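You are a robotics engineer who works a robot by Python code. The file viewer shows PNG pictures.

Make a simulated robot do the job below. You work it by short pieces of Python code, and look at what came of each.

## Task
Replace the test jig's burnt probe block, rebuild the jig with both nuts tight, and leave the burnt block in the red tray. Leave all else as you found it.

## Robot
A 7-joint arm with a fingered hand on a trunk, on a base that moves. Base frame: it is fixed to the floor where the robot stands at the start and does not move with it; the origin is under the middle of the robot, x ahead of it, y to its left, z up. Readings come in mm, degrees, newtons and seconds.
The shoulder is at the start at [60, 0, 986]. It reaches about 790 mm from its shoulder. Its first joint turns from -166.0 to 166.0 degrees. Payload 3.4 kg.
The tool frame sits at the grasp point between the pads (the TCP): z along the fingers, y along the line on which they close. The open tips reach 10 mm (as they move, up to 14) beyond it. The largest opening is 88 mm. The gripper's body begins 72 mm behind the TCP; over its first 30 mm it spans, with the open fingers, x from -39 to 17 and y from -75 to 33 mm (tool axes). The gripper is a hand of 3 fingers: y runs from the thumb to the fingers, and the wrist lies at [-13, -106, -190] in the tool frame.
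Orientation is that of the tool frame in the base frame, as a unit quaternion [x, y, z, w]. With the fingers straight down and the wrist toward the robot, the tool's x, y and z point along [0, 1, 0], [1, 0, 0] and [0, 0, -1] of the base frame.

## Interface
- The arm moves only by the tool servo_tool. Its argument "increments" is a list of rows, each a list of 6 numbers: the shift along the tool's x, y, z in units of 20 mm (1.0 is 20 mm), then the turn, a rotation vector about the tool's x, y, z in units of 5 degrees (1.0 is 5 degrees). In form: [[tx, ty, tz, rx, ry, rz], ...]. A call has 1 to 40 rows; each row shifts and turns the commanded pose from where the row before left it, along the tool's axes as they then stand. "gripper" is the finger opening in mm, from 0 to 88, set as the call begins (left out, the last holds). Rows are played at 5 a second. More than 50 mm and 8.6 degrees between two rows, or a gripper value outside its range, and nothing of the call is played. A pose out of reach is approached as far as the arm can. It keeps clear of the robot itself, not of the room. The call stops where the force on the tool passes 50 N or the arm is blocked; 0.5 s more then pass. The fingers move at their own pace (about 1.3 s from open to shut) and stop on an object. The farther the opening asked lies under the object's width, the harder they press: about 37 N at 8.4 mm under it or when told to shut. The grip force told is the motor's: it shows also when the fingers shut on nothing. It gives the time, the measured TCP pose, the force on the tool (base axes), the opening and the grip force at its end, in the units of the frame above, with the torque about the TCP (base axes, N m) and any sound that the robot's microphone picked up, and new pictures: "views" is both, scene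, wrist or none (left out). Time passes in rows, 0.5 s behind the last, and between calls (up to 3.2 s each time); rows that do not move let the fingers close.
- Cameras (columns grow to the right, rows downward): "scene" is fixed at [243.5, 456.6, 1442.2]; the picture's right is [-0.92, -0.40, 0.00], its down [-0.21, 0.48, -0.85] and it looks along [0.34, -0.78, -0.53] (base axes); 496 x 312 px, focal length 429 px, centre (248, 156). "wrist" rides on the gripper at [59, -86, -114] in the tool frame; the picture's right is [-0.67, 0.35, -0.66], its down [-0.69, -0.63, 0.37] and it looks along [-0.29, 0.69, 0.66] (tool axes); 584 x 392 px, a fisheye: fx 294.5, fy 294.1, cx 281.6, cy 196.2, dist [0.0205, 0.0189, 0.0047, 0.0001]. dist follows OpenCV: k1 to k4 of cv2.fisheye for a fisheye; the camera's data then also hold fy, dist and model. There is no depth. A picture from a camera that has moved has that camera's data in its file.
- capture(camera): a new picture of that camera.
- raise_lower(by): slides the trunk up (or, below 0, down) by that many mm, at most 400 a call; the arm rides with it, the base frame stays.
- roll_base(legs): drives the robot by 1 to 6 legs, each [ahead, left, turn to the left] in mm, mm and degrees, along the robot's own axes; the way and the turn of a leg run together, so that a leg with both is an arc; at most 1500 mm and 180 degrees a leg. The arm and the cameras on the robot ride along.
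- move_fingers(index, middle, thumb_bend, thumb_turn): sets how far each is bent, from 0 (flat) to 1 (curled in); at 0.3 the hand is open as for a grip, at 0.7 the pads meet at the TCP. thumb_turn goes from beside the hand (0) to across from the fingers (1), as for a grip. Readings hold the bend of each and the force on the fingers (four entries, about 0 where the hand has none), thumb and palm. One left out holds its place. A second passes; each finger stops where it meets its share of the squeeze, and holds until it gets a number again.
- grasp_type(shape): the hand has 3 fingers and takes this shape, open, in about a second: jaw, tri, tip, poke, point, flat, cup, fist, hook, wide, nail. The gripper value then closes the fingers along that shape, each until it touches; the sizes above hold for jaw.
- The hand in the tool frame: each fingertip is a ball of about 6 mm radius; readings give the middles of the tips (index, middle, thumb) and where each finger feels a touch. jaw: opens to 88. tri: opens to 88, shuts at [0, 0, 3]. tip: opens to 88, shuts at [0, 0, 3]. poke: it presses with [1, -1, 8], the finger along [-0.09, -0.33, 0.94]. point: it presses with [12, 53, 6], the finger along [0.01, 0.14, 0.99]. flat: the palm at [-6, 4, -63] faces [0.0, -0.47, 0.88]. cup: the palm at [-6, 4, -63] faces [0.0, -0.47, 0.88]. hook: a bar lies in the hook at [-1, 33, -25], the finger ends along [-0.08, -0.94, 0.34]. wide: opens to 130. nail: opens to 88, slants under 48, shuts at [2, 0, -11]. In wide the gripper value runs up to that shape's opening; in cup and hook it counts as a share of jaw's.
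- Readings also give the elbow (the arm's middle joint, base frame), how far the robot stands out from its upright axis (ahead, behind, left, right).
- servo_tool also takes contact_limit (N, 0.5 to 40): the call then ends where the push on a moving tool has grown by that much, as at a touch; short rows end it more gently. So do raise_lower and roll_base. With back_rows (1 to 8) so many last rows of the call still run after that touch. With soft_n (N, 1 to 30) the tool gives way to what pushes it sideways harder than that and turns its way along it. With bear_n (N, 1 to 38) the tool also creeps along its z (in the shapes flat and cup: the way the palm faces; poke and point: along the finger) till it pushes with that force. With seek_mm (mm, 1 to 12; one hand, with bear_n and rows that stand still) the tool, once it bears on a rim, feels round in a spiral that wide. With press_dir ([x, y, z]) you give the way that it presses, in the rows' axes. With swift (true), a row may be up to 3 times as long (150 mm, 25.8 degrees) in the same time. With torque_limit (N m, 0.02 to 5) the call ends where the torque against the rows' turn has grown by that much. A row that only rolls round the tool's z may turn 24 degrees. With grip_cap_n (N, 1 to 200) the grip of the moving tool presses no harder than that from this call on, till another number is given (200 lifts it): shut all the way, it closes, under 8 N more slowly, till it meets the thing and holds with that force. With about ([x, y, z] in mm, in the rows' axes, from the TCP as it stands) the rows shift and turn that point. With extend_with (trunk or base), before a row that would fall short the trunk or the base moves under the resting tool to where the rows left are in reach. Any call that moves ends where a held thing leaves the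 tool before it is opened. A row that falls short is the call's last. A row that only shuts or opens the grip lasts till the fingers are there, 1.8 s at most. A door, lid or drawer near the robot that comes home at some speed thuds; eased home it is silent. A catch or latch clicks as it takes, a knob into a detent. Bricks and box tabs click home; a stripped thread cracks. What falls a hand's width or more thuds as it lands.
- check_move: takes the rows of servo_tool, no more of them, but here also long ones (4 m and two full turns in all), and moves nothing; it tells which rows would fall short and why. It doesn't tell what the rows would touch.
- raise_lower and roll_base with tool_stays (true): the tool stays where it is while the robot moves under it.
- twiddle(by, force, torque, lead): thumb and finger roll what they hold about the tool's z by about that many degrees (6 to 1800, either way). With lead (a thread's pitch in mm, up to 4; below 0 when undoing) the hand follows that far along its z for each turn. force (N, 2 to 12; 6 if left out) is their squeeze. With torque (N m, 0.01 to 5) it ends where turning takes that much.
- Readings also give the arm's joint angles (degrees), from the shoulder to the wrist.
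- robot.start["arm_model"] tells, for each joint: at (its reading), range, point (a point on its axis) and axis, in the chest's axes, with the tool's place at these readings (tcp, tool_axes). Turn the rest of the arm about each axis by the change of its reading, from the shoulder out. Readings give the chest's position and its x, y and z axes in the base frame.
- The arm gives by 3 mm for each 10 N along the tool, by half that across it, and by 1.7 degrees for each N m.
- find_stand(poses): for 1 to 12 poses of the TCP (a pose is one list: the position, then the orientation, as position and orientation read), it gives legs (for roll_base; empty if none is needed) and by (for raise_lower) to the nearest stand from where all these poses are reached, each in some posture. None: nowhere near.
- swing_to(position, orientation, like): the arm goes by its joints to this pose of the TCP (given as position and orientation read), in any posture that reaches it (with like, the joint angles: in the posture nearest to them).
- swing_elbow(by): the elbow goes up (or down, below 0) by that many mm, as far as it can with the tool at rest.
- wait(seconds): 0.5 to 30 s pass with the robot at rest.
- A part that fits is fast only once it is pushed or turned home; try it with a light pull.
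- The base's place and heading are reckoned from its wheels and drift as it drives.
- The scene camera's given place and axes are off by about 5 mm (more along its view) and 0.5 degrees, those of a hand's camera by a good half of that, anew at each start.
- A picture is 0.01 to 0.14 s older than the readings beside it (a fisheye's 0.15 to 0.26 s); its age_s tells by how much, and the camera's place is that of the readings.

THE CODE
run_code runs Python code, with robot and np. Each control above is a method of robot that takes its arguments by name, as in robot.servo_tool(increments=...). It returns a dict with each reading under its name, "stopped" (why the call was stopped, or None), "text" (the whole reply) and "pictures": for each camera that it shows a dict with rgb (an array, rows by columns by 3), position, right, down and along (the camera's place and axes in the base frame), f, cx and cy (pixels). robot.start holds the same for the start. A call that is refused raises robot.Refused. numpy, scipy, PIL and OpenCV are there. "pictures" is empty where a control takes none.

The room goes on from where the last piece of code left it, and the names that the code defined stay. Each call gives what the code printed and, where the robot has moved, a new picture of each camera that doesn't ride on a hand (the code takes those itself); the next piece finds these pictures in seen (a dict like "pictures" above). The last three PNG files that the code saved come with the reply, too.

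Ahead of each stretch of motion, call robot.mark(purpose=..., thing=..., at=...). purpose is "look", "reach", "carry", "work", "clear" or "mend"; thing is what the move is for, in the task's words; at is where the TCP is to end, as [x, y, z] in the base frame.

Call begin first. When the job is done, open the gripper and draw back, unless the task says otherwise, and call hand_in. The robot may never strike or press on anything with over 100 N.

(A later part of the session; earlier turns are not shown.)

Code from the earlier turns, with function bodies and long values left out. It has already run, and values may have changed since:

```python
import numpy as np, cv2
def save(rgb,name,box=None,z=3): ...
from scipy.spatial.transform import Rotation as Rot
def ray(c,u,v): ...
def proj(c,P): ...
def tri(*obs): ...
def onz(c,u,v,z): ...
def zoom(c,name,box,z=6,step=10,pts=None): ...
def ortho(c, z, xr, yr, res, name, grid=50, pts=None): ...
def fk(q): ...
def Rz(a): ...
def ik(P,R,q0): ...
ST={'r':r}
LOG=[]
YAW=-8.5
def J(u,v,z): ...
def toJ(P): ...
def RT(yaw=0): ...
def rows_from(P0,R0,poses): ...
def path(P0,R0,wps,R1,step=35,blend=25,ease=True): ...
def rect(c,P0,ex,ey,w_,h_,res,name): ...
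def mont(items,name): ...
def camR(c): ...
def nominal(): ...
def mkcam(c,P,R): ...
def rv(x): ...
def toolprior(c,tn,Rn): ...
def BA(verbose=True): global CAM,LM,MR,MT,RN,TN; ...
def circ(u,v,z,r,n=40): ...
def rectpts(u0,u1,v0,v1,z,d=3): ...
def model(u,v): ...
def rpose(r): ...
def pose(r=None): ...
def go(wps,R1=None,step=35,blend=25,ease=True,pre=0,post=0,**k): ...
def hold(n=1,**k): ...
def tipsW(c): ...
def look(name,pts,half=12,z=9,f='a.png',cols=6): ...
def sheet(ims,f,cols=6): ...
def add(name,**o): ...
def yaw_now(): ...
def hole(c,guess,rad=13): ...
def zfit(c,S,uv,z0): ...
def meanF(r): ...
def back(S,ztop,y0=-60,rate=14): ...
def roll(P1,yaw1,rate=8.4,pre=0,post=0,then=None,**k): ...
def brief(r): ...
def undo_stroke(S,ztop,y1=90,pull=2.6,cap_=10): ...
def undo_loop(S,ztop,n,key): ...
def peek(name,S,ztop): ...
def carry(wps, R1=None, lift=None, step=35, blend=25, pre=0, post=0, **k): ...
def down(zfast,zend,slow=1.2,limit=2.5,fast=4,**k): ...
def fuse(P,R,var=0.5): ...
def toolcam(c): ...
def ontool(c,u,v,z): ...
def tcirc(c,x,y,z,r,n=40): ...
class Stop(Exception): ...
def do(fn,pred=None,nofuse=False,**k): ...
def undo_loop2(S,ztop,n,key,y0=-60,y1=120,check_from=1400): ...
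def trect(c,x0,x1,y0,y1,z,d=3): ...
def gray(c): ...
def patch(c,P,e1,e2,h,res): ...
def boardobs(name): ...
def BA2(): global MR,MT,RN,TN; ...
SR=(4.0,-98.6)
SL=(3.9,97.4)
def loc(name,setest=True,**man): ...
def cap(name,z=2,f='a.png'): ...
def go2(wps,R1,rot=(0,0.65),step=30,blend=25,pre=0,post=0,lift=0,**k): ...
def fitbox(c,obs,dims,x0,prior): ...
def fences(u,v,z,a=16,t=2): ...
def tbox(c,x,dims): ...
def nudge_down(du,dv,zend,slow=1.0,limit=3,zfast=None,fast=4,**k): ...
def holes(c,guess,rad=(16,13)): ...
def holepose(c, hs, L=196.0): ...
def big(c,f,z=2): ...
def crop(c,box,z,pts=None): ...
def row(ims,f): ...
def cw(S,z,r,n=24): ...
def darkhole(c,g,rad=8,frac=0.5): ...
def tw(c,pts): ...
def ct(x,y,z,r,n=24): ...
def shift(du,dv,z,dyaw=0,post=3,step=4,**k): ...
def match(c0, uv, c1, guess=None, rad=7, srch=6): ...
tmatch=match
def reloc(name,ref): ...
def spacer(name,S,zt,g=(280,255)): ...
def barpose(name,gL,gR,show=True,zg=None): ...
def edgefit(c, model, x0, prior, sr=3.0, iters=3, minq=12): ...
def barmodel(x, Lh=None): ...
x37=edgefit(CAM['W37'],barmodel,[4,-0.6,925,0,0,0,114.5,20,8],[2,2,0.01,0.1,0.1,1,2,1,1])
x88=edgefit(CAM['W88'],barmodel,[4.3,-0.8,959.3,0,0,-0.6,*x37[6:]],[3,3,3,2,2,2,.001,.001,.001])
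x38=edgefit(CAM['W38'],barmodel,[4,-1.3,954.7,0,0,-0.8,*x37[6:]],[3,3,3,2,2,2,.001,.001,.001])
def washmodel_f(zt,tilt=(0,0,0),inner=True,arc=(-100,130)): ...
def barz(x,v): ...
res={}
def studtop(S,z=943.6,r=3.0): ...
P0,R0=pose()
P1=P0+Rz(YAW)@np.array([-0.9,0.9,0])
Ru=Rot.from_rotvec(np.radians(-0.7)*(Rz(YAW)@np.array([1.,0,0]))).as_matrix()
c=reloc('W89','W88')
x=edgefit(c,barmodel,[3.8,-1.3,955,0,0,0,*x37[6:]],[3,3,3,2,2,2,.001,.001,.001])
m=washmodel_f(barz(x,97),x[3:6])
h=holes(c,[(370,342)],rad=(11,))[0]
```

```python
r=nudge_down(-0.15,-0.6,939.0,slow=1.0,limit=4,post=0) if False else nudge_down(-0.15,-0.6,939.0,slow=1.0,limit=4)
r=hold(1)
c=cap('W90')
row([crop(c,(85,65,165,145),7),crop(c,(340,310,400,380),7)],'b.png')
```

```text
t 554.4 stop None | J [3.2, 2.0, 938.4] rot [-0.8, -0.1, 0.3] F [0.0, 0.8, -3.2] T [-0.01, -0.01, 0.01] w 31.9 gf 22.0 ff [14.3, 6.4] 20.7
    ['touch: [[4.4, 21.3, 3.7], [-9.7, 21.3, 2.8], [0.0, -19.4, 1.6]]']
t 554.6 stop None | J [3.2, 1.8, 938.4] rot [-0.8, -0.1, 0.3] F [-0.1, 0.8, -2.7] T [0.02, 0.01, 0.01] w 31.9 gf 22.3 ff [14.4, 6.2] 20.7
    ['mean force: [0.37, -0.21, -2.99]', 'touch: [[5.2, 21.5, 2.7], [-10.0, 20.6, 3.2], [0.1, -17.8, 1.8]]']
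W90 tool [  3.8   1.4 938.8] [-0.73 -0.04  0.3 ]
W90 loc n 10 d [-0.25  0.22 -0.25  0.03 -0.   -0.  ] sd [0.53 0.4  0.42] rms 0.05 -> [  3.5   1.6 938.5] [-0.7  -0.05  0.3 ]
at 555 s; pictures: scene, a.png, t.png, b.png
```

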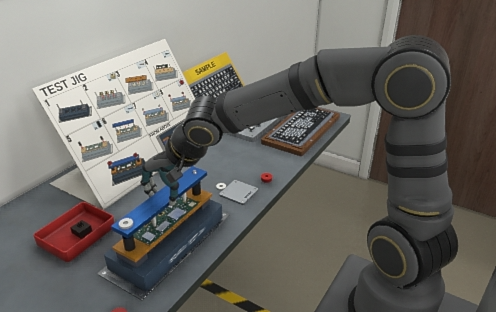

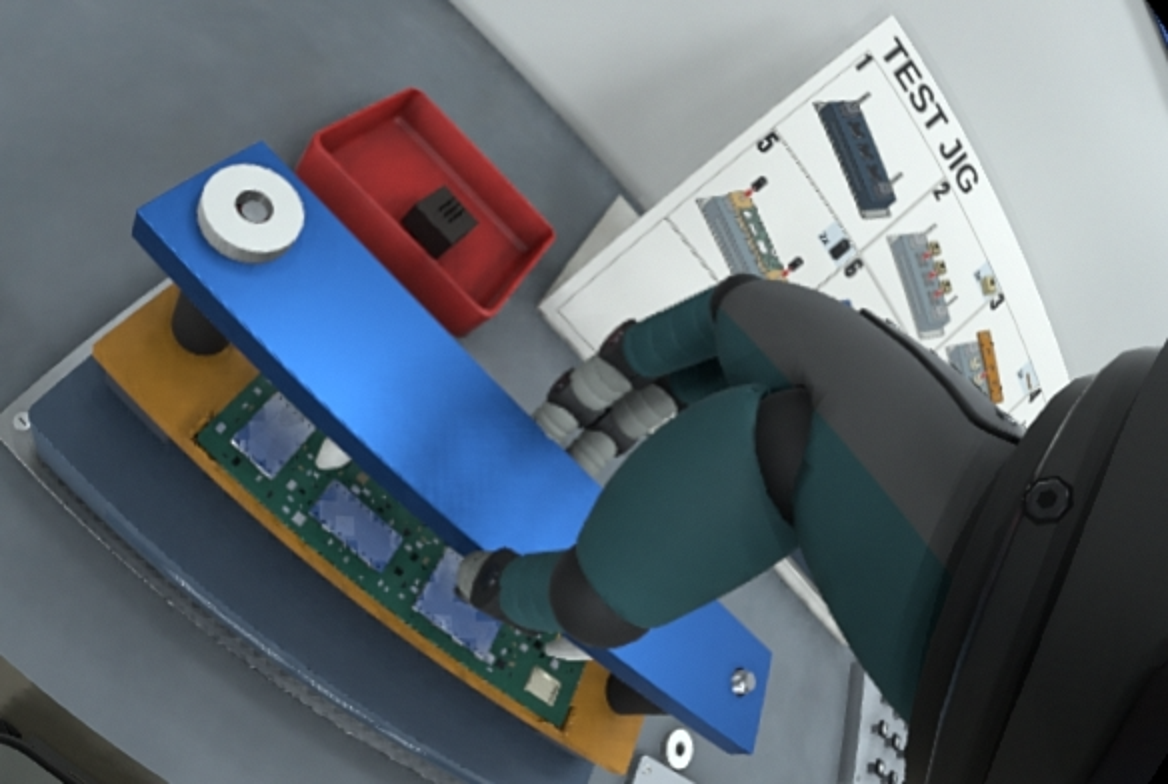

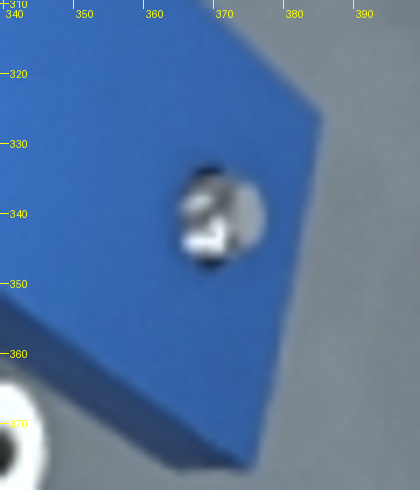

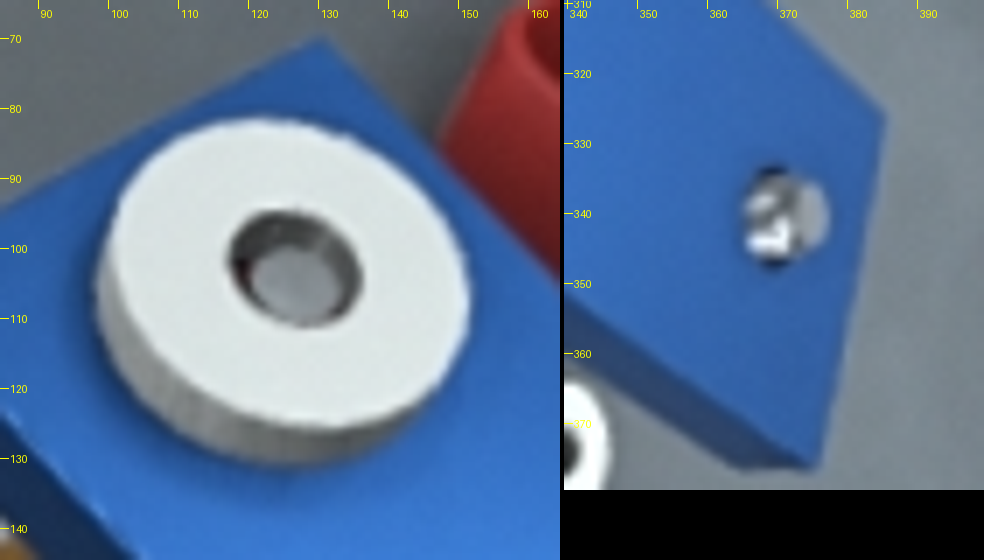

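```python
r=down(927,921.6,slow=1.0,limit=7,fast=2.5)
r=hold(3)
c=cap('W91')
x=edgefit(c,barmodel,[3.8,-1.3,925,0,0,0,*x37[6:]],[3,3,3,2,2,2,.001,.001,.001])
```

```text
t 557.1 stop None | J [3.9, 0.4, 924.0] rot [-0.9, -0.2, 0.3] F [-0.8, 0.9, 0.5] T [-0.03, -0.05, -0.02] w 31.3 gf 21.7 ff [14.1, 6.8] 21.5
    ['touch: [[6.3, 19.8, 2.6], [-9.7, 20.9, 3.6], [0.5, -19.6, 1.6]]']
t 557.8 stop None | J [3.9, 0.4, 923.9] rot [-0.9, -0.0, 0.3] F [0.1, 0.5, 1.1] T [0.0, -0.02, 0.0] w 31.4 gf 22.2 ff [14.2, 6.9] 21.5
    ['mean force: [-0.59, 0.55, 1.68]', 'touch: [[5.2, 19.8, 3.4], [-10.0, 21.6, 4.0], [0.3, -18.6, 2.5]]']
W91 tool [  3.7   0.9 922.8] [-0.74 -0.08  0.31]
W91 loc n 11 d [-0.09 -0.2   0.68  0.02 -0.06 -0.01] sd [0.52 0.38 0.44] rms 0.05 -> [  3.7   0.6 923.5] [-0.72 -0.14  0.31]
  n 110 / 123 med 0.09 x [  3.97  -1.68 925.45  -0.06   0.14   0.44 115.38  20.04   9.11] sd [0.06 0.13 0.09 0.08 0.12 0.05 0.   0.   0.  ]
at 558 s; pictures: scene, a.png
```

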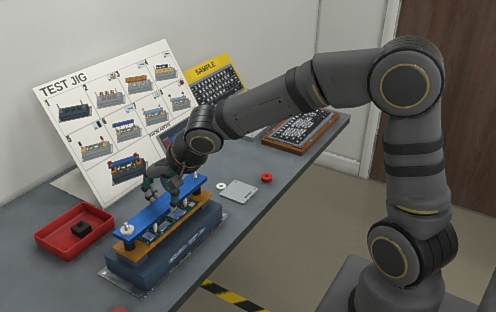

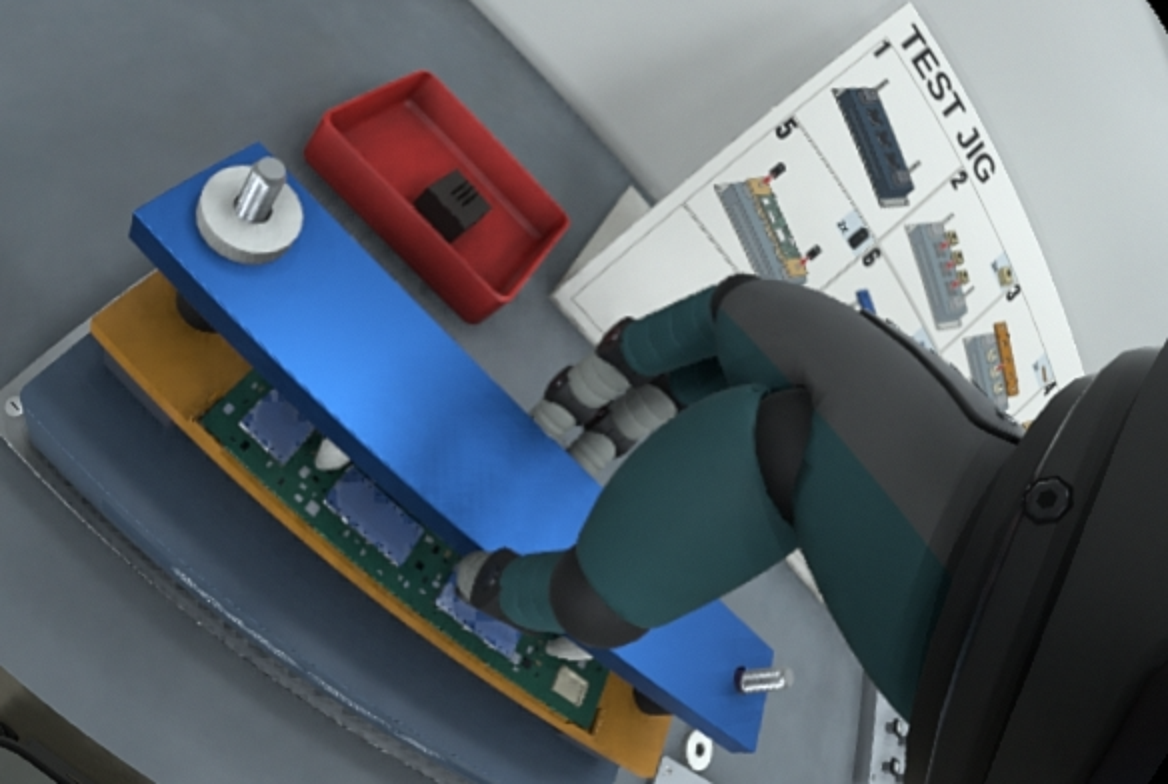

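```python
def chk(poses):
    P0,R0=pose(); rows=rows_from(P0,R0,poses); r=robot.check_move(increments=rows); print(r['text'][:900])
for yw in (80,90):
    chk([(J(4,0,970),RT(0)),(J(15,-120,975),RT(yw/2)),(J(25,-216,930),RT(yw)),(J(25,-216,870),RT(yw)),(J(25,-216,815),RT(yw)),(J(25,-216,950),RT(yw)),(J(5.8,-98.2,950),RT(yw)),(J(5.8,-98.2,920),RT(yw))])
print(LOG[-1][2]['joint angles'],LOG[-1][2].get("joints allow a turn about the tool's z of"))
for i,(fn,k,r) in enumerate(LOG[:22]): print(i,toJ(r['position']),round(np.degrees(Rot.from_matrix(Rot.from_quat(r['orientation']).as_matrix()@RT().T).as_rotvec()[2]),1),r['joint angles'],r['elbow'])
```

```text
every row is in reach
fingertips at the last pose, as now bent (base frame): [[649.0, -156.0, 915.0], [664.0, -161.0, 914.0], [640.0, -202.0, 916.0]]
every row is in reach
fingertips at the last pose, as now bent (base frame): [[645.0, -157.0, 915.0], [661.0, -158.0, 914.0], [644.0, -203.0, 916.0]]
[23.2, 6.2, 35.0, 115.7, -25.2, 24.4, 29.7] [130.0, 0.0]
0 [-255.5 -366.9 1069.2] -0.1 [60.8, -6.4, -13.6, 100.7, 35.0, 76.9, -80.1] [206.9, -98.6, 1249.3]
1 [ -69.7 -141.1 1018.3] -0.1 [47.4, -16.8, 25.3, 118.3, 28.3, 44.6, -35.4] [197.8, -42.1, 1246.7]
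2 [ -0.  -98.  968.2] -0.1 [46.1, 0.4, 39.8, 112.3, 6.9, 30.9, -11.2] [245.7, -96.4, 1244.8]
3 [  3.5 -98.7 943.2] -0.1 [45.0, 3.9, 39.5, 114.0, 2.9, 26.3, -8.5] [257.0, -113.1, 1246.1]
4 [  4.8 -98.7 945.3] 60.6 [51.7, 25.7, 44.4, 91.4, 19.6, 59.6, -81.2] [297.6, -194.6, 1210.5]
5 [  3.6 -99.3 947.9] 109.9 [36.6, 46.7, 43.6, 60.5, 3.5, 96.1, -109.4] [369.7, -221.0, 1146.8]
6 [  3.9 -97.4 945.4] -59.8 [16.5, 13.2, 28.5, 103.0, -48.4, 61.2, 93.3] [298.0, -113.9, 1234.5]
7 [  5.4 -99.  948.1] 89.9 [43.3, 37.8, 41.8, 74.2, 12.9, 80.9, -99.7] [340.1, -215.9, 1173.1]
8 [  4.1 -99.1 947.8] 89.9 [43.3, 37.8, 41.8, 74.1, 12.9, 81.1, -99.6] [338.0, -216.7, 1175.5]
9 [  3.1 -97.6 949. ] -60.2 [16.3, 13.1, 28.4, 102.6, -48.2, 61.7, 93.1] [300.3, -112.6, 1233.3]
10 [  4.  -98.3 948.6] 90.0 [43.5, 38.6, 42.6, 73.4, 12.2, 81.6, -99.1] [340.8, -219.6, 1175.6]
11 [  3.8 -98.1 948.9] 89.9 [43.6, 38.4, 42.6, 73.6, 12.3, 81.5, -99.0] [341.7, -216.8, 1176.3]
12 [  4.  -98.3 949.1] -60.2 [16.7, 13.1, 28.7, 102.7, -48.2, 61.5, 93.1] [296.9, -112.4, 1235.0]
13 [  5.6 -97.7 949.2] 90.2 [43.5, 38.3, 42.7, 73.5, 12.0, 81.4, -99.1] [340.3, -218.3, 1174.5]
14 [  4.  -97.7 949.4] 90.2 [43.6, 38.1, 42.8, 73.7, 12.1, 81.4, -99.1] [343.0, -217.5, 1175.5]
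15 [  5.4 -98.1 947.8] -60.3 [17.1, 13.4, 29.2, 102.4, -48.4, 61.9, 93.2] [297.8, -111.7, 1233.8]
16 [  4.3 -98.3 949.7] 89.8 [43.7, 37.7, 42.5, 74.1, 12.6, 81.0, -99.3] [338.3, -216.6, 1179.0]
17 [  4.4 -98.3 948.4] -60.0 [17.2, 12.9, 29.1, 102.6, -47.9, 61.4, 92.7] [299.9, -110.1, 1235.4]
18 [  4.7 -98.2 953.3] 89.9 [43.5, 37.7, 42.5, 73.5, 12.5, 81.5, -99.0] [338.6, -217.3, 1176.6]
19 [ -56.  -299.2  848.4] 0.2 [65.8, 20.3, 27.6, 114.2, 38.7, 23.9, -74.7] [256.2, -200.2, 1218.8]
20 [ -56.2 -300.1  834.6] 0.2 [66.4, 22.8, 28.6, 114.5, 39.7, 21.4, -77.2] [260.2, -209.5, 1212.9]
21 [  7.4 -97.8 962.3] -0.4 [38.6, 2.4, 32.8, 111.6, 4.8, 29.7, -9.4] [252.6, -103.1, 1246.4]
at 558 s; pictures: scene
```

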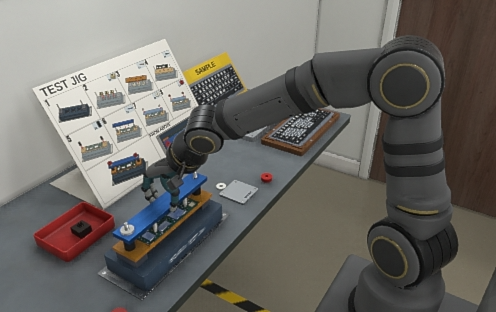

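```python
robot.mark(purpose='clear',thing='blue bar',at=[float(x) for x in J(3.7,0.6,962)])
r=go([J(3.7,0.6,962)],R1=RT(0),step=14,pre=2,gripper=54)
YW=85
def RW(yaw=YW,tilt=1.2): return RT(yaw)@Rot.from_euler('x',-tilt,degrees=True).as_matrix()
Rw=RW(); print('thumb/index heights',(Rw@np.array([1,-16,-12.]))[2],(Rw@np.array([1,16,-11.3]))[2])
Wc=J(23.3,-216.4,820.3); Pw=Wc-Rw@np.array([1.8,-0.4,-3.6]); print(toJ(Pw))
robot.mark(purpose='reach',thing='right washer',at=[float(x) for x in Pw])
r=do('grasp_type',shape='nail')
r=go2([J(12,-110,975),np.r_[Pw[:2],945],np.r_[Pw[:2],830]],Rw,rot=(0.0,0.62),step=26,blend=28,post=3,gripper=34)
c=cap('W92')
```

```text
t 561.6 stop None | J [4.3, 2.0, 961.6] rot [0.1, 0.2, -0.1] F [0.0, 0.6, 0.1] T [0.01, 0.0, 0.01] w 54.4 gf 0.1 ff [0.1, 0.0] 0.0
thumb/index heights 11.662289483564434 11.632600441399466
[  25.1 -216.1  816.7]
t 562.5 stop None | J [4.3, 2.0, 961.5] rot [0.1, 0.2, -0.1] F [-0.5, 1.3, -0.2] T [0.02, 0.03, 0.03] w 77.0 gf 0.0 ff [0.1, 0.0] 0.1
t 568.1 stop None | J [25.0, -213.9, 827.4] rot [1.0, -1.0, 84.7] F [-0.5, 0.2, -0.2] T [0.01, -0.01, 0.02] w 34.0 gf 0.0 ff [0.1, 0.1] 0.0
    ['mean force: [0.06, -0.12, 0.19]']
W92 tool [  24.2 -214.7  828.2] [ 0.81 -1.05 84.93]
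at 568 s; pictures: scene, a.png
```

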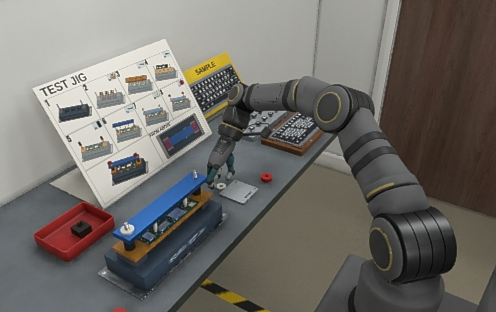

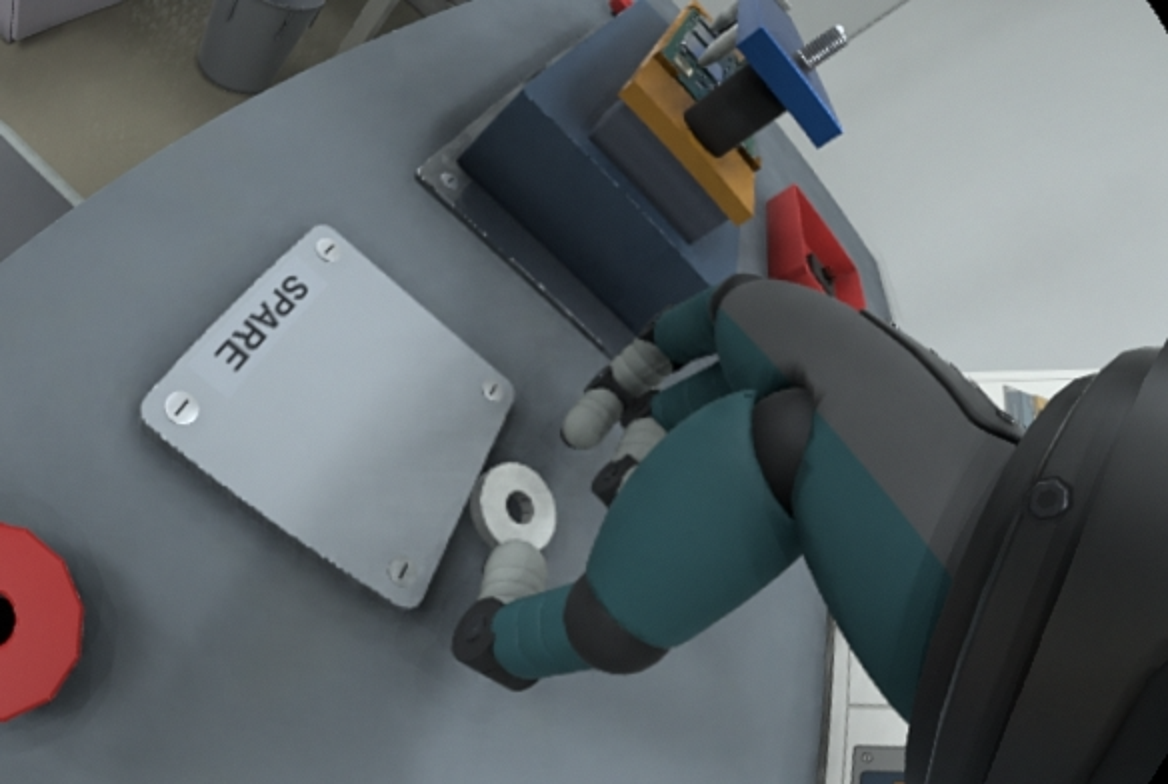

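```python
c=CAM['W92']
row([crop(c,(230,180,262,212),8,[LM['sA']]),crop(c,(148,108,180,140),8,[LM['sB']]),crop(c,(75,188,107,220),8,[LM['sC']]),crop(c,(185,270,217,302),8,[LM['sD']])],'a.png')
print(proj(c,[LM[k] for k in ['sA','sB','sC','sD']]).round(1), ST['r']['fingertips'])
```

```text
[[244.3 197.6]
 [162.3 127.3]
 [ 89.  205.1]
 [199.9 287.1]] [[0.8, 23.2, -11.3], [-7.9, -3.1, -39.0], [0.7, -23.9, -11.6]]
at 568 s; pictures: t.png, a.png
```

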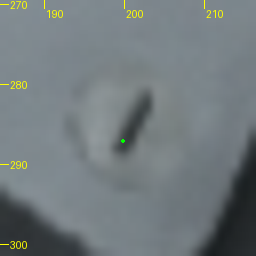

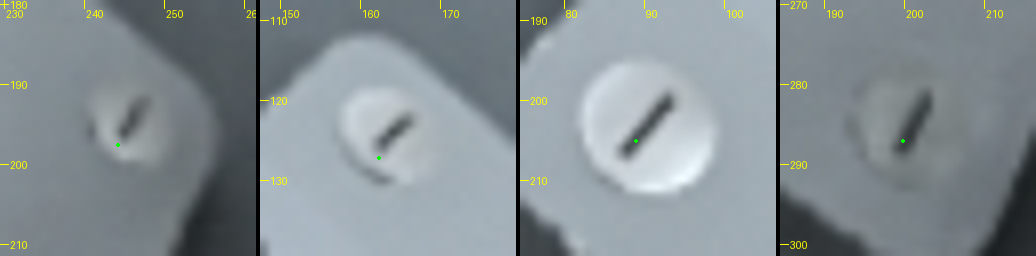

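```python
c=loc('W92',sA=(245.4,194.9),sB=(163.8,124.4),sC=(90.4,203.3),sD=(200.6,285.3))
def wtool_f(c,outer=((-60,60),(100,175),(185,250)),side=None,inner=(0,345)):
    # washer in the tool frame: x = centre of top face (x,y,z), tilt about x,y (deg)
    P,R=c['tool']
    def m(x):
        Rm=Rot.from_rotvec(np.radians([x[3],x[4],0])).as_matrix(); p=[];q=[]
        def cir(r,dz,a0,a1):
            for t in np.radians(np.arange(a0,a1,10.)):
                p.append((r*np.cos(t),r*np.sin(t),dz)); q.append((r*np.cos(t+.01),r*np.sin(t+.01),dz))
        for a in outer: cir(12.05,0,*a)
        if side: cir(12.05,4.86,*side)
        cir(4.48,0,*inner)
        f=lambda a:np.array([P+R@(Rm@np.array(v)+x[:3]) for v in a]); return f(p),f(q)
    return m
P,R=c['tool']; w0=R.T@(J(23.3,-216.4,825.2)-P); print(w0)
m=wtool_f(c,outer=((-30,240),))
y=edgefit(c,m,[*w0,1.2,0],[3,3,0.4,.3,.3]); print(toJ(P+R@y[:3]))
def blob(c,g,rad=16): pass
tips=np.array(ST['r']['fingertips'])
crop(c,(220,190,320,310),8,list(m(y)[0])+tw(c,tips[[0,2]])).save('a.png')
```

```text
W92 loc n 4 d [ 0.11 -0.82 -0.88 -0.07 -0.02 -0.03] sd [0.12 0.19 0.32] rms 0.51 -> [  24.4 -215.5  827.4] [ 0.74 -1.02 84.9 ]
[ 1.00556065 -1.02704049  2.13491672]
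  n 60 / 62 med 0.1 x [ 0.08 -0.81  2.47  1.22  0.05] sd [0.16 0.24 0.33 0.25 0.26]
[  24.2 -216.3  824.9]
at 568 s; pictures: t.png, a.png
```

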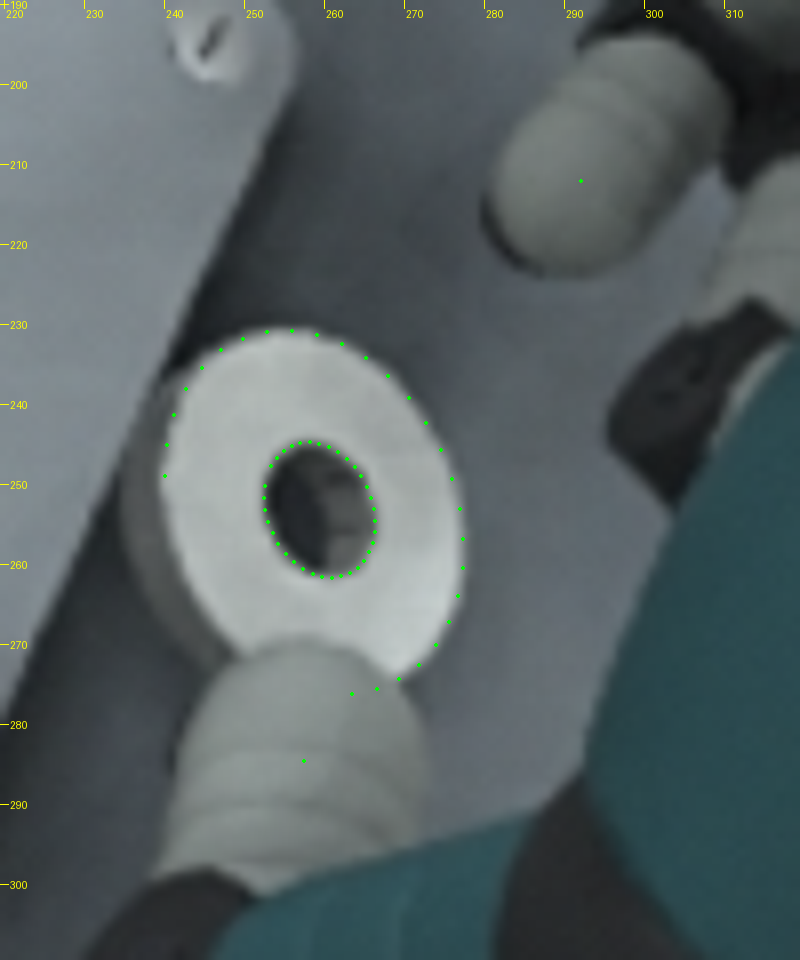

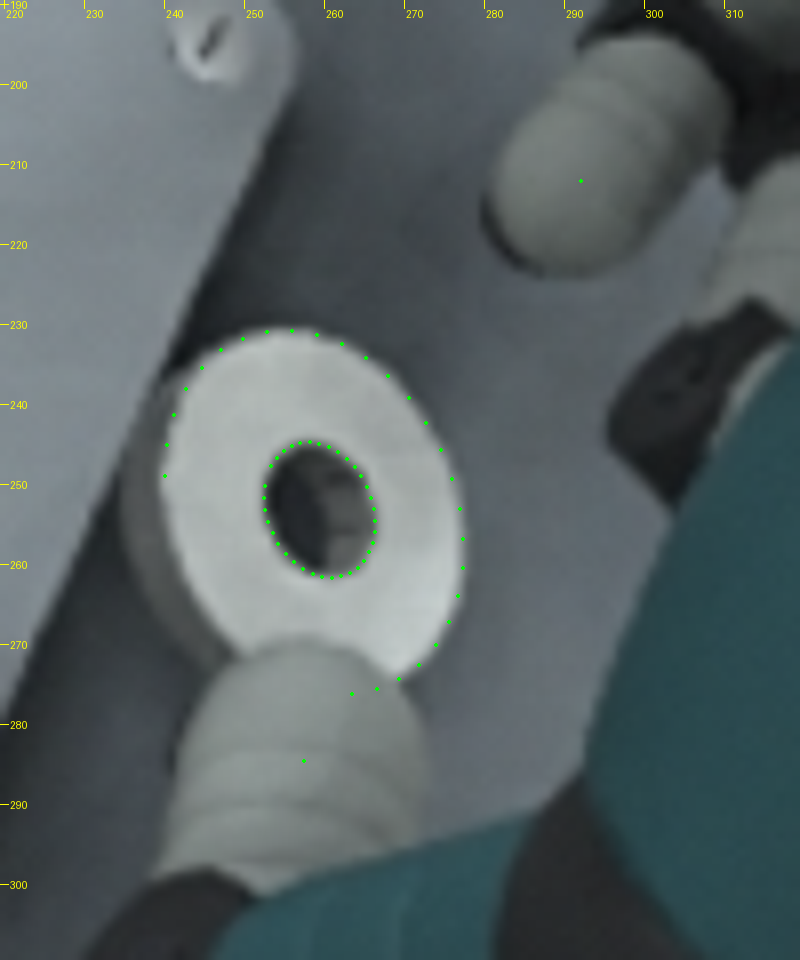

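```python
ims=[]
for n,g,zg in [('W19',(272,243),-9.6),('W20',(268.5,246.5),-6),('W21',(268.5,246.5),-6)]:
    cc=CAM[n]; w0=ontool(cc,*g,zg)
    m=wtool_f(cc,outer=((-10,60),(125,215)),side=(-40,40),inner=(0,345) if n!='W19' else (0,10))
    y=edgefit(cc,m,[*w0,0,0],[3,3,3,6,6],sr=4,iters=4,minq=4)
    tp=np.array(LOG[26 if n=='W19' else 28][2]['fingertips'])[[0,2]]
    ims.append(crop(cc,(235,200,305,290),6,list(m(y)[0])+tw(cc,tp)))
row(ims,'a.png')
```

```text
n 22 / 25 med 0.07 x [ 1.01  0.43 -9.4   0.01 -1.72] sd [0.22 0.39 0.46 1.31 0.69]
  n 58 / 59 med 0.17 x [ 1.26 -0.23 -6.17  1.91 -1.7 ] sd [0.22 0.35 0.47 0.7  0.69]
  n 58 / 59 med 0.11 x [ 1.43 -0.01 -6.24  1.69 -1.61] sd [0.21 0.33 0.45 0.68 0.64]
at 568 s; pictures: t.png, a.png
```

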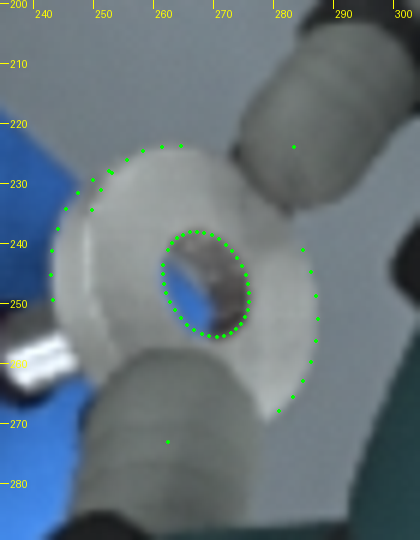

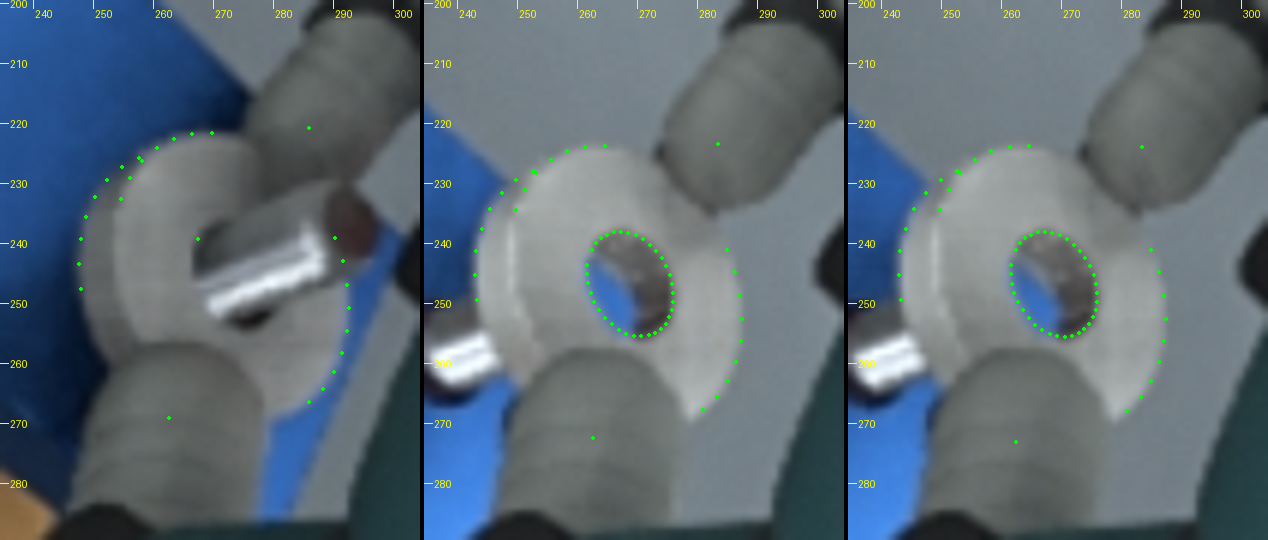

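```python
c=CAM['W92']; P,R=c['tool']; Wt=P+R@np.array([0.08,-0.81,2.47])
P0,R0=pose(); Pf=Wt-R0@np.array([1.4,-0.2,-8.6]); print(toJ(Pf))
r=go([Pf+[0,0,3.5]],R1=R0,step=4)
r=hold(5,bear_n=3)
print(r['fingertips'])
r=hold(1,gripper=0,grip_cap_n=5,bear_n=3)
print(r['fingertips'],r['finger forces'])
c=cap('W93')
def wfit(n,zg,g=None,side=(-40,40)):
    cc=CAM[n]
    if g is None: w0=np.array([1.4,-0.2,zg])
    else: w0=ontool(cc,*g,zg)
    m=wtool_f(cc,outer=((-10,60),(125,215)),side=side)
    y=edgefit(cc,m,[*w0,1.2,0],[3,3,3,6,6],sr=4,iters=4,minq=4)
    tp=np.array(ST['r']['fingertips'])[[0,2]]
    crop(cc,(225,195,315,295),8,list(m(y)[0])+tw(cc,tp)).save('b.png'); return y
y93=wfit('W93',-8.6)
```

```text
[  25.7 -216.   816.3]
t 569.1 stop None | J [25.7, -216.0, 820.7] rot [1.0, -1.0, 84.6] F [0.4, -0.6, -0.3] T [-0.03, 0.0, 0.0] w 34.0 gf 0.0 ff [0.0, 0.0] 0.1
t 570.4 stop None | J [25.6, -216.0, 815.7] rot [1.0, -1.0, 84.6] F [0.6, -0.4, 0.7] T [0.0, 0.03, 0.01] w 34.0 gf 0.2 ff [0.4, 0.0] 0.4
    ['mean force: [0.21, -0.02, 0.13]', 'touch: [[4.3, 19.7, -3.8], -, [-0.4, -21.8, -5.6]]']
[[0.8, 23.2, -11.3], [-7.9, -3.1, -39.0], [0.7, -23.9, -11.6]]
t 571.6 stop None | J [25.4, -215.8, 815.2] rot [1.0, -1.0, 84.6] F [-0.4, -0.2, 2.8] T [0.01, -0.01, 0.04] w 20.2 gf 5.2 ff [5.1, 0.1] 4.8
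    ['touch: [[1.8, 10.4, -8.2], -, [0.7, -12.8, -8.4]]']
[[2.0, 15.1, -10.9], [-7.2, -2.6, -42.2], [0.9, -18.5, -12.4]] [5.1, 0.1, 0.0, 0.0, 4.8, 0.1]
W93 tool [  25.2 -215.9  815. ] [ 0.84 -1.   84.78]
  n 57 / 59 med 0.1 x [  0.43  -1.64 -10.06   1.55  -0.48] sd [0.2  0.31 0.39 0.59 0.47]
at 572 s; pictures: scene, a.png, t.png, b.png
```

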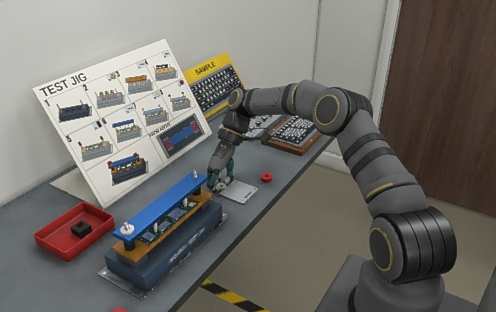

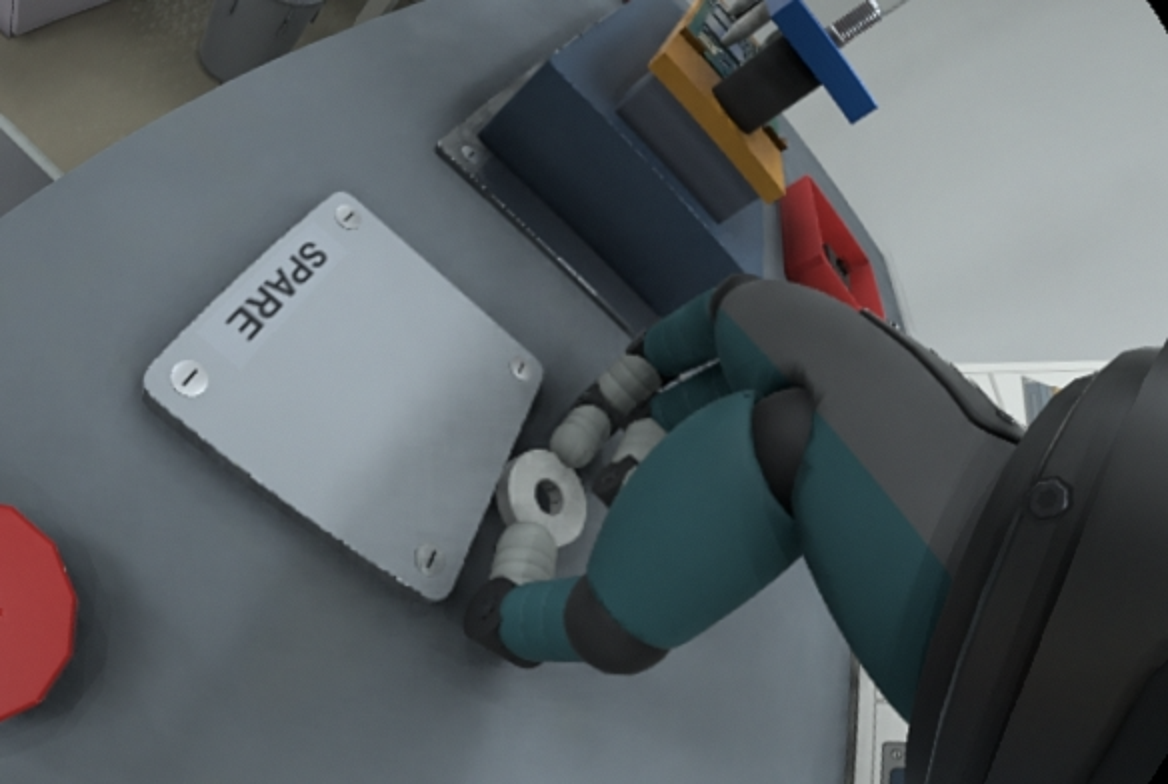

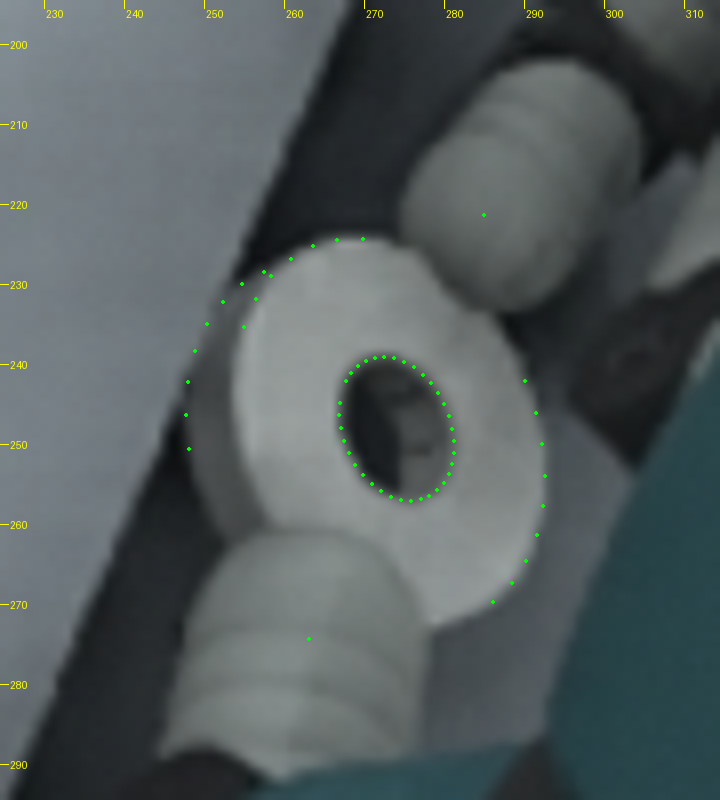

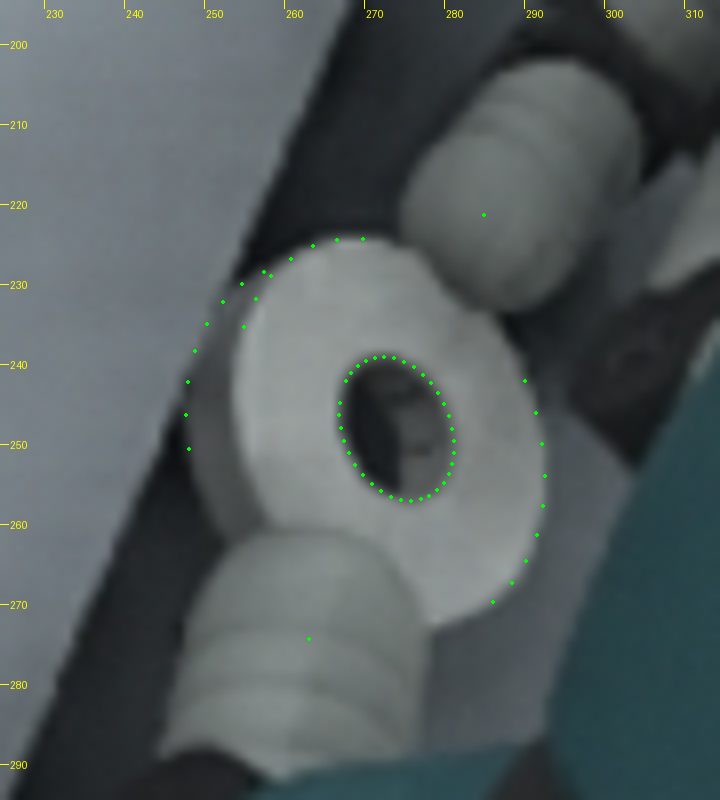

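```python
robot.mark(purpose='carry',thing='right washer, onto the right stud',at=[float(x) for x in J(5.4,-98.2,921.5)])
P0,R0=pose()
ps=[(P0+[0,0,z],R0) for z in (4,10,14)]
r=do('servo_tool',pred=ps[-1],increments=rows_from(P0,R0,ps)+[[0.]*6]*4)
print(r['fingertips'],r['finger forces'])
c=cap('W94'); y94=wfit('W94',-9)
```

```text
t 573.2 stop None | J [24.5, -215.5, 827.6] rot [1.0, -1.0, 84.6] F [-0.1, 0.1, 0.7] T [0.01, -0.01, 0.03] w 18.5 gf 3.5 ff [3.2, 0.1] 2.7
    ['mean force: [-0.05, -0.13, 0.04]', 'touch: [[0.6, 11.0, -5.9], -, [1.4, -12.5, -6.3]]']
[[1.8, 14.4, -10.1], [-7.1, -2.8, -46.5], [2.3, -17.4, -11.2]] [3.2, 0.1, 0.1, 0.0, 2.7, 0.0]
W94 tool [  25.3 -215.7  828.5] [ 0.86 -0.99 84.76]
  n 58 / 59 med 0.1 x [ 0.07 -1.2  -8.22  5.22  1.74] sd [0.18 0.28 0.36 0.56 0.45]
at 573 s; pictures: scene, a.png, t.png, b.png
```

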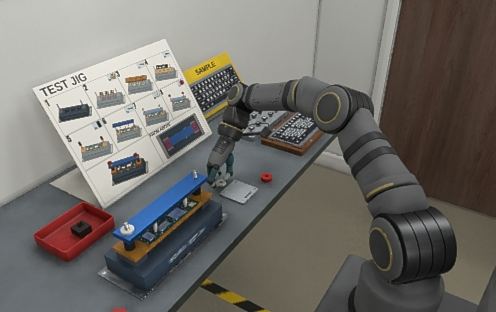

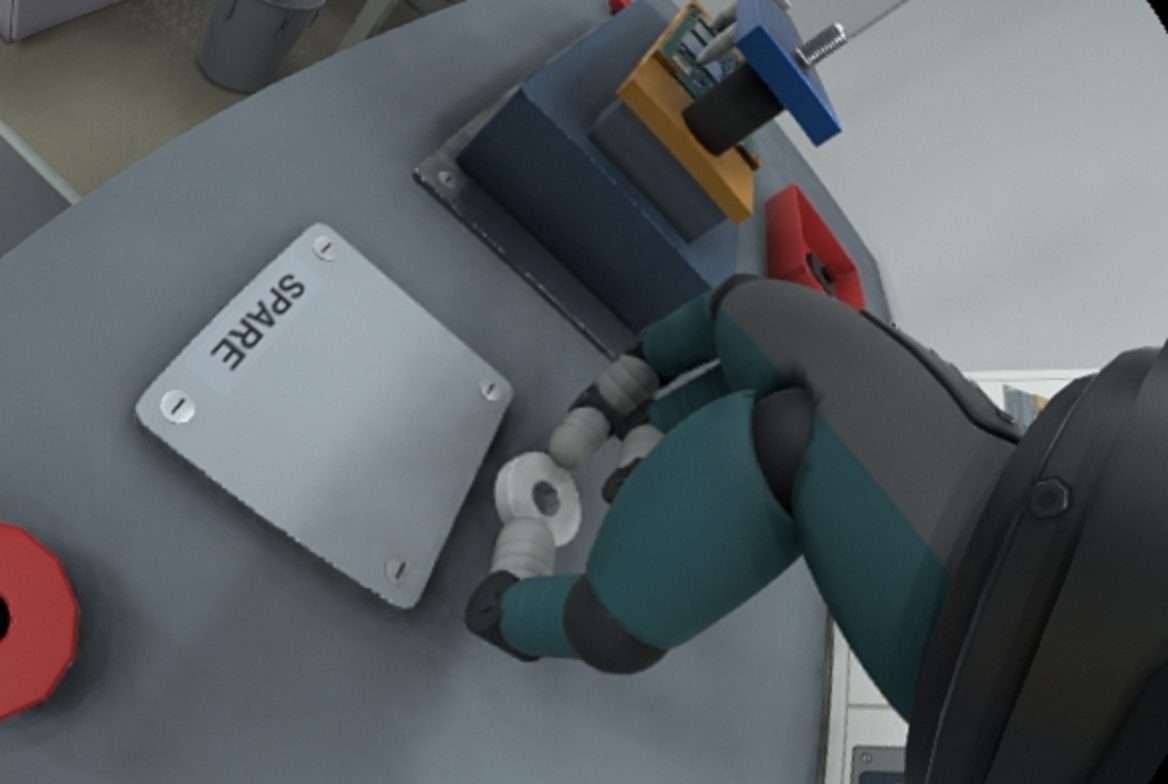

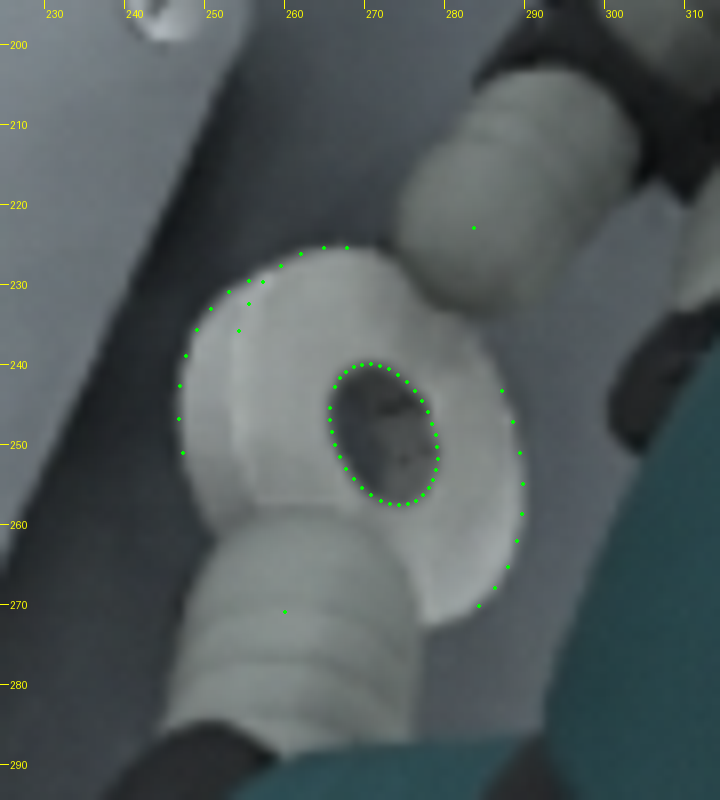

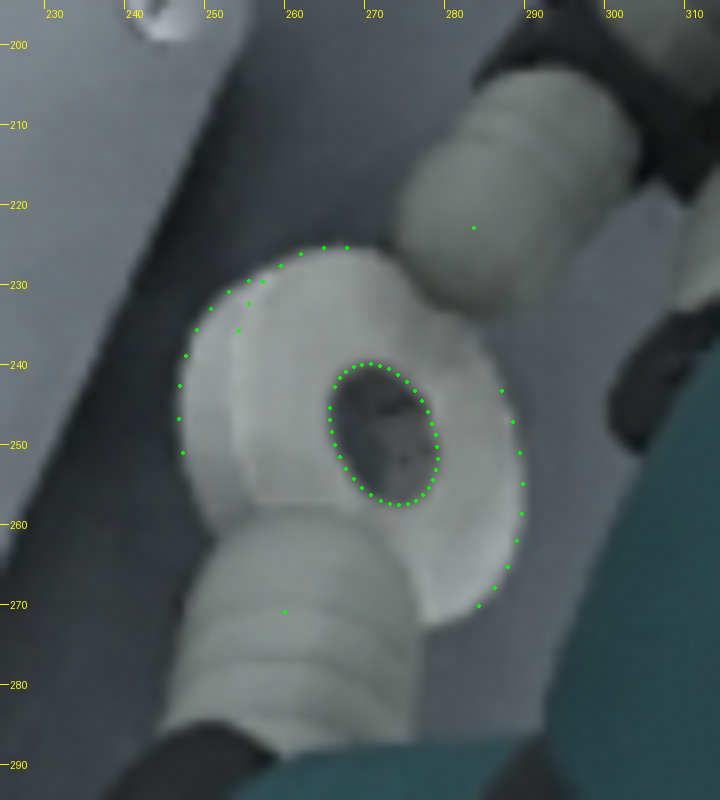

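```python
r=do('wait',seconds=2.5)
print(r['fingertips'],r['finger forces'])
c=cap('W95'); y95=wfit('W95',-8.2)
for n in ['W93','W94','W95']:
    cc=CAM[n]; print(n,tmatch(CAM['W94'],(272,248),cc,rad=12,srch=4),tmatch(CAM['W94'],(286,218),cc,rad=10,srch=4),tmatch(CAM['W94'],(262,275),cc,rad=14,srch=5))
```

```text
t 575.7 stop None | J [24.5, -215.5, 827.5] rot [1.0, -1.0, 84.6] F [-0.6, -0.1, 0.2] T [-0.03, -0.01, -0.01] w 17.9 gf 4.8 ff [4.8, 0.0] 4.5
    ['mean force: [-0.12, 0.01, 0.03]', 'touch: [[-0.3, 11.9, -5.2], -, [1.2, -13.5, -5.6]]']
[[1.2, 15.4, -9.9], [-7.1, -2.3, -48.1], [1.4, -17.3, -11.6]] [4.8, 0.0, 0.0, 0.0, 4.5, 0.1]
W95 tool [  25.3 -215.6  828.3] [ 0.88 -0.98 84.75]
  n 57 / 59 med 0.1 x [ 0.05 -0.78 -7.8   5.11  2.4 ] sd [0.19 0.3  0.39 0.61 0.49]
W93 (array([273.25, 247.25]), 0.9604202508926392) (array([288.25, 217.25]), 0.8836842775344849) (array([262.  , 278.25]), 0.9465664625167847)
W94 (array([272., 248.]), 0.9999993443489075) (array([286., 218.]), 0.9999993443489075) (array([262., 275.]), 1.0)
W95 (array([271.75, 247.5 ]), 0.9896281957626343) (array([285.5 , 217.75]), 0.9824491739273071) (array([262.  , 273.75]), 0.9856733679771423)
at 576 s; pictures: scene, a.png, t.png, b.png
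```

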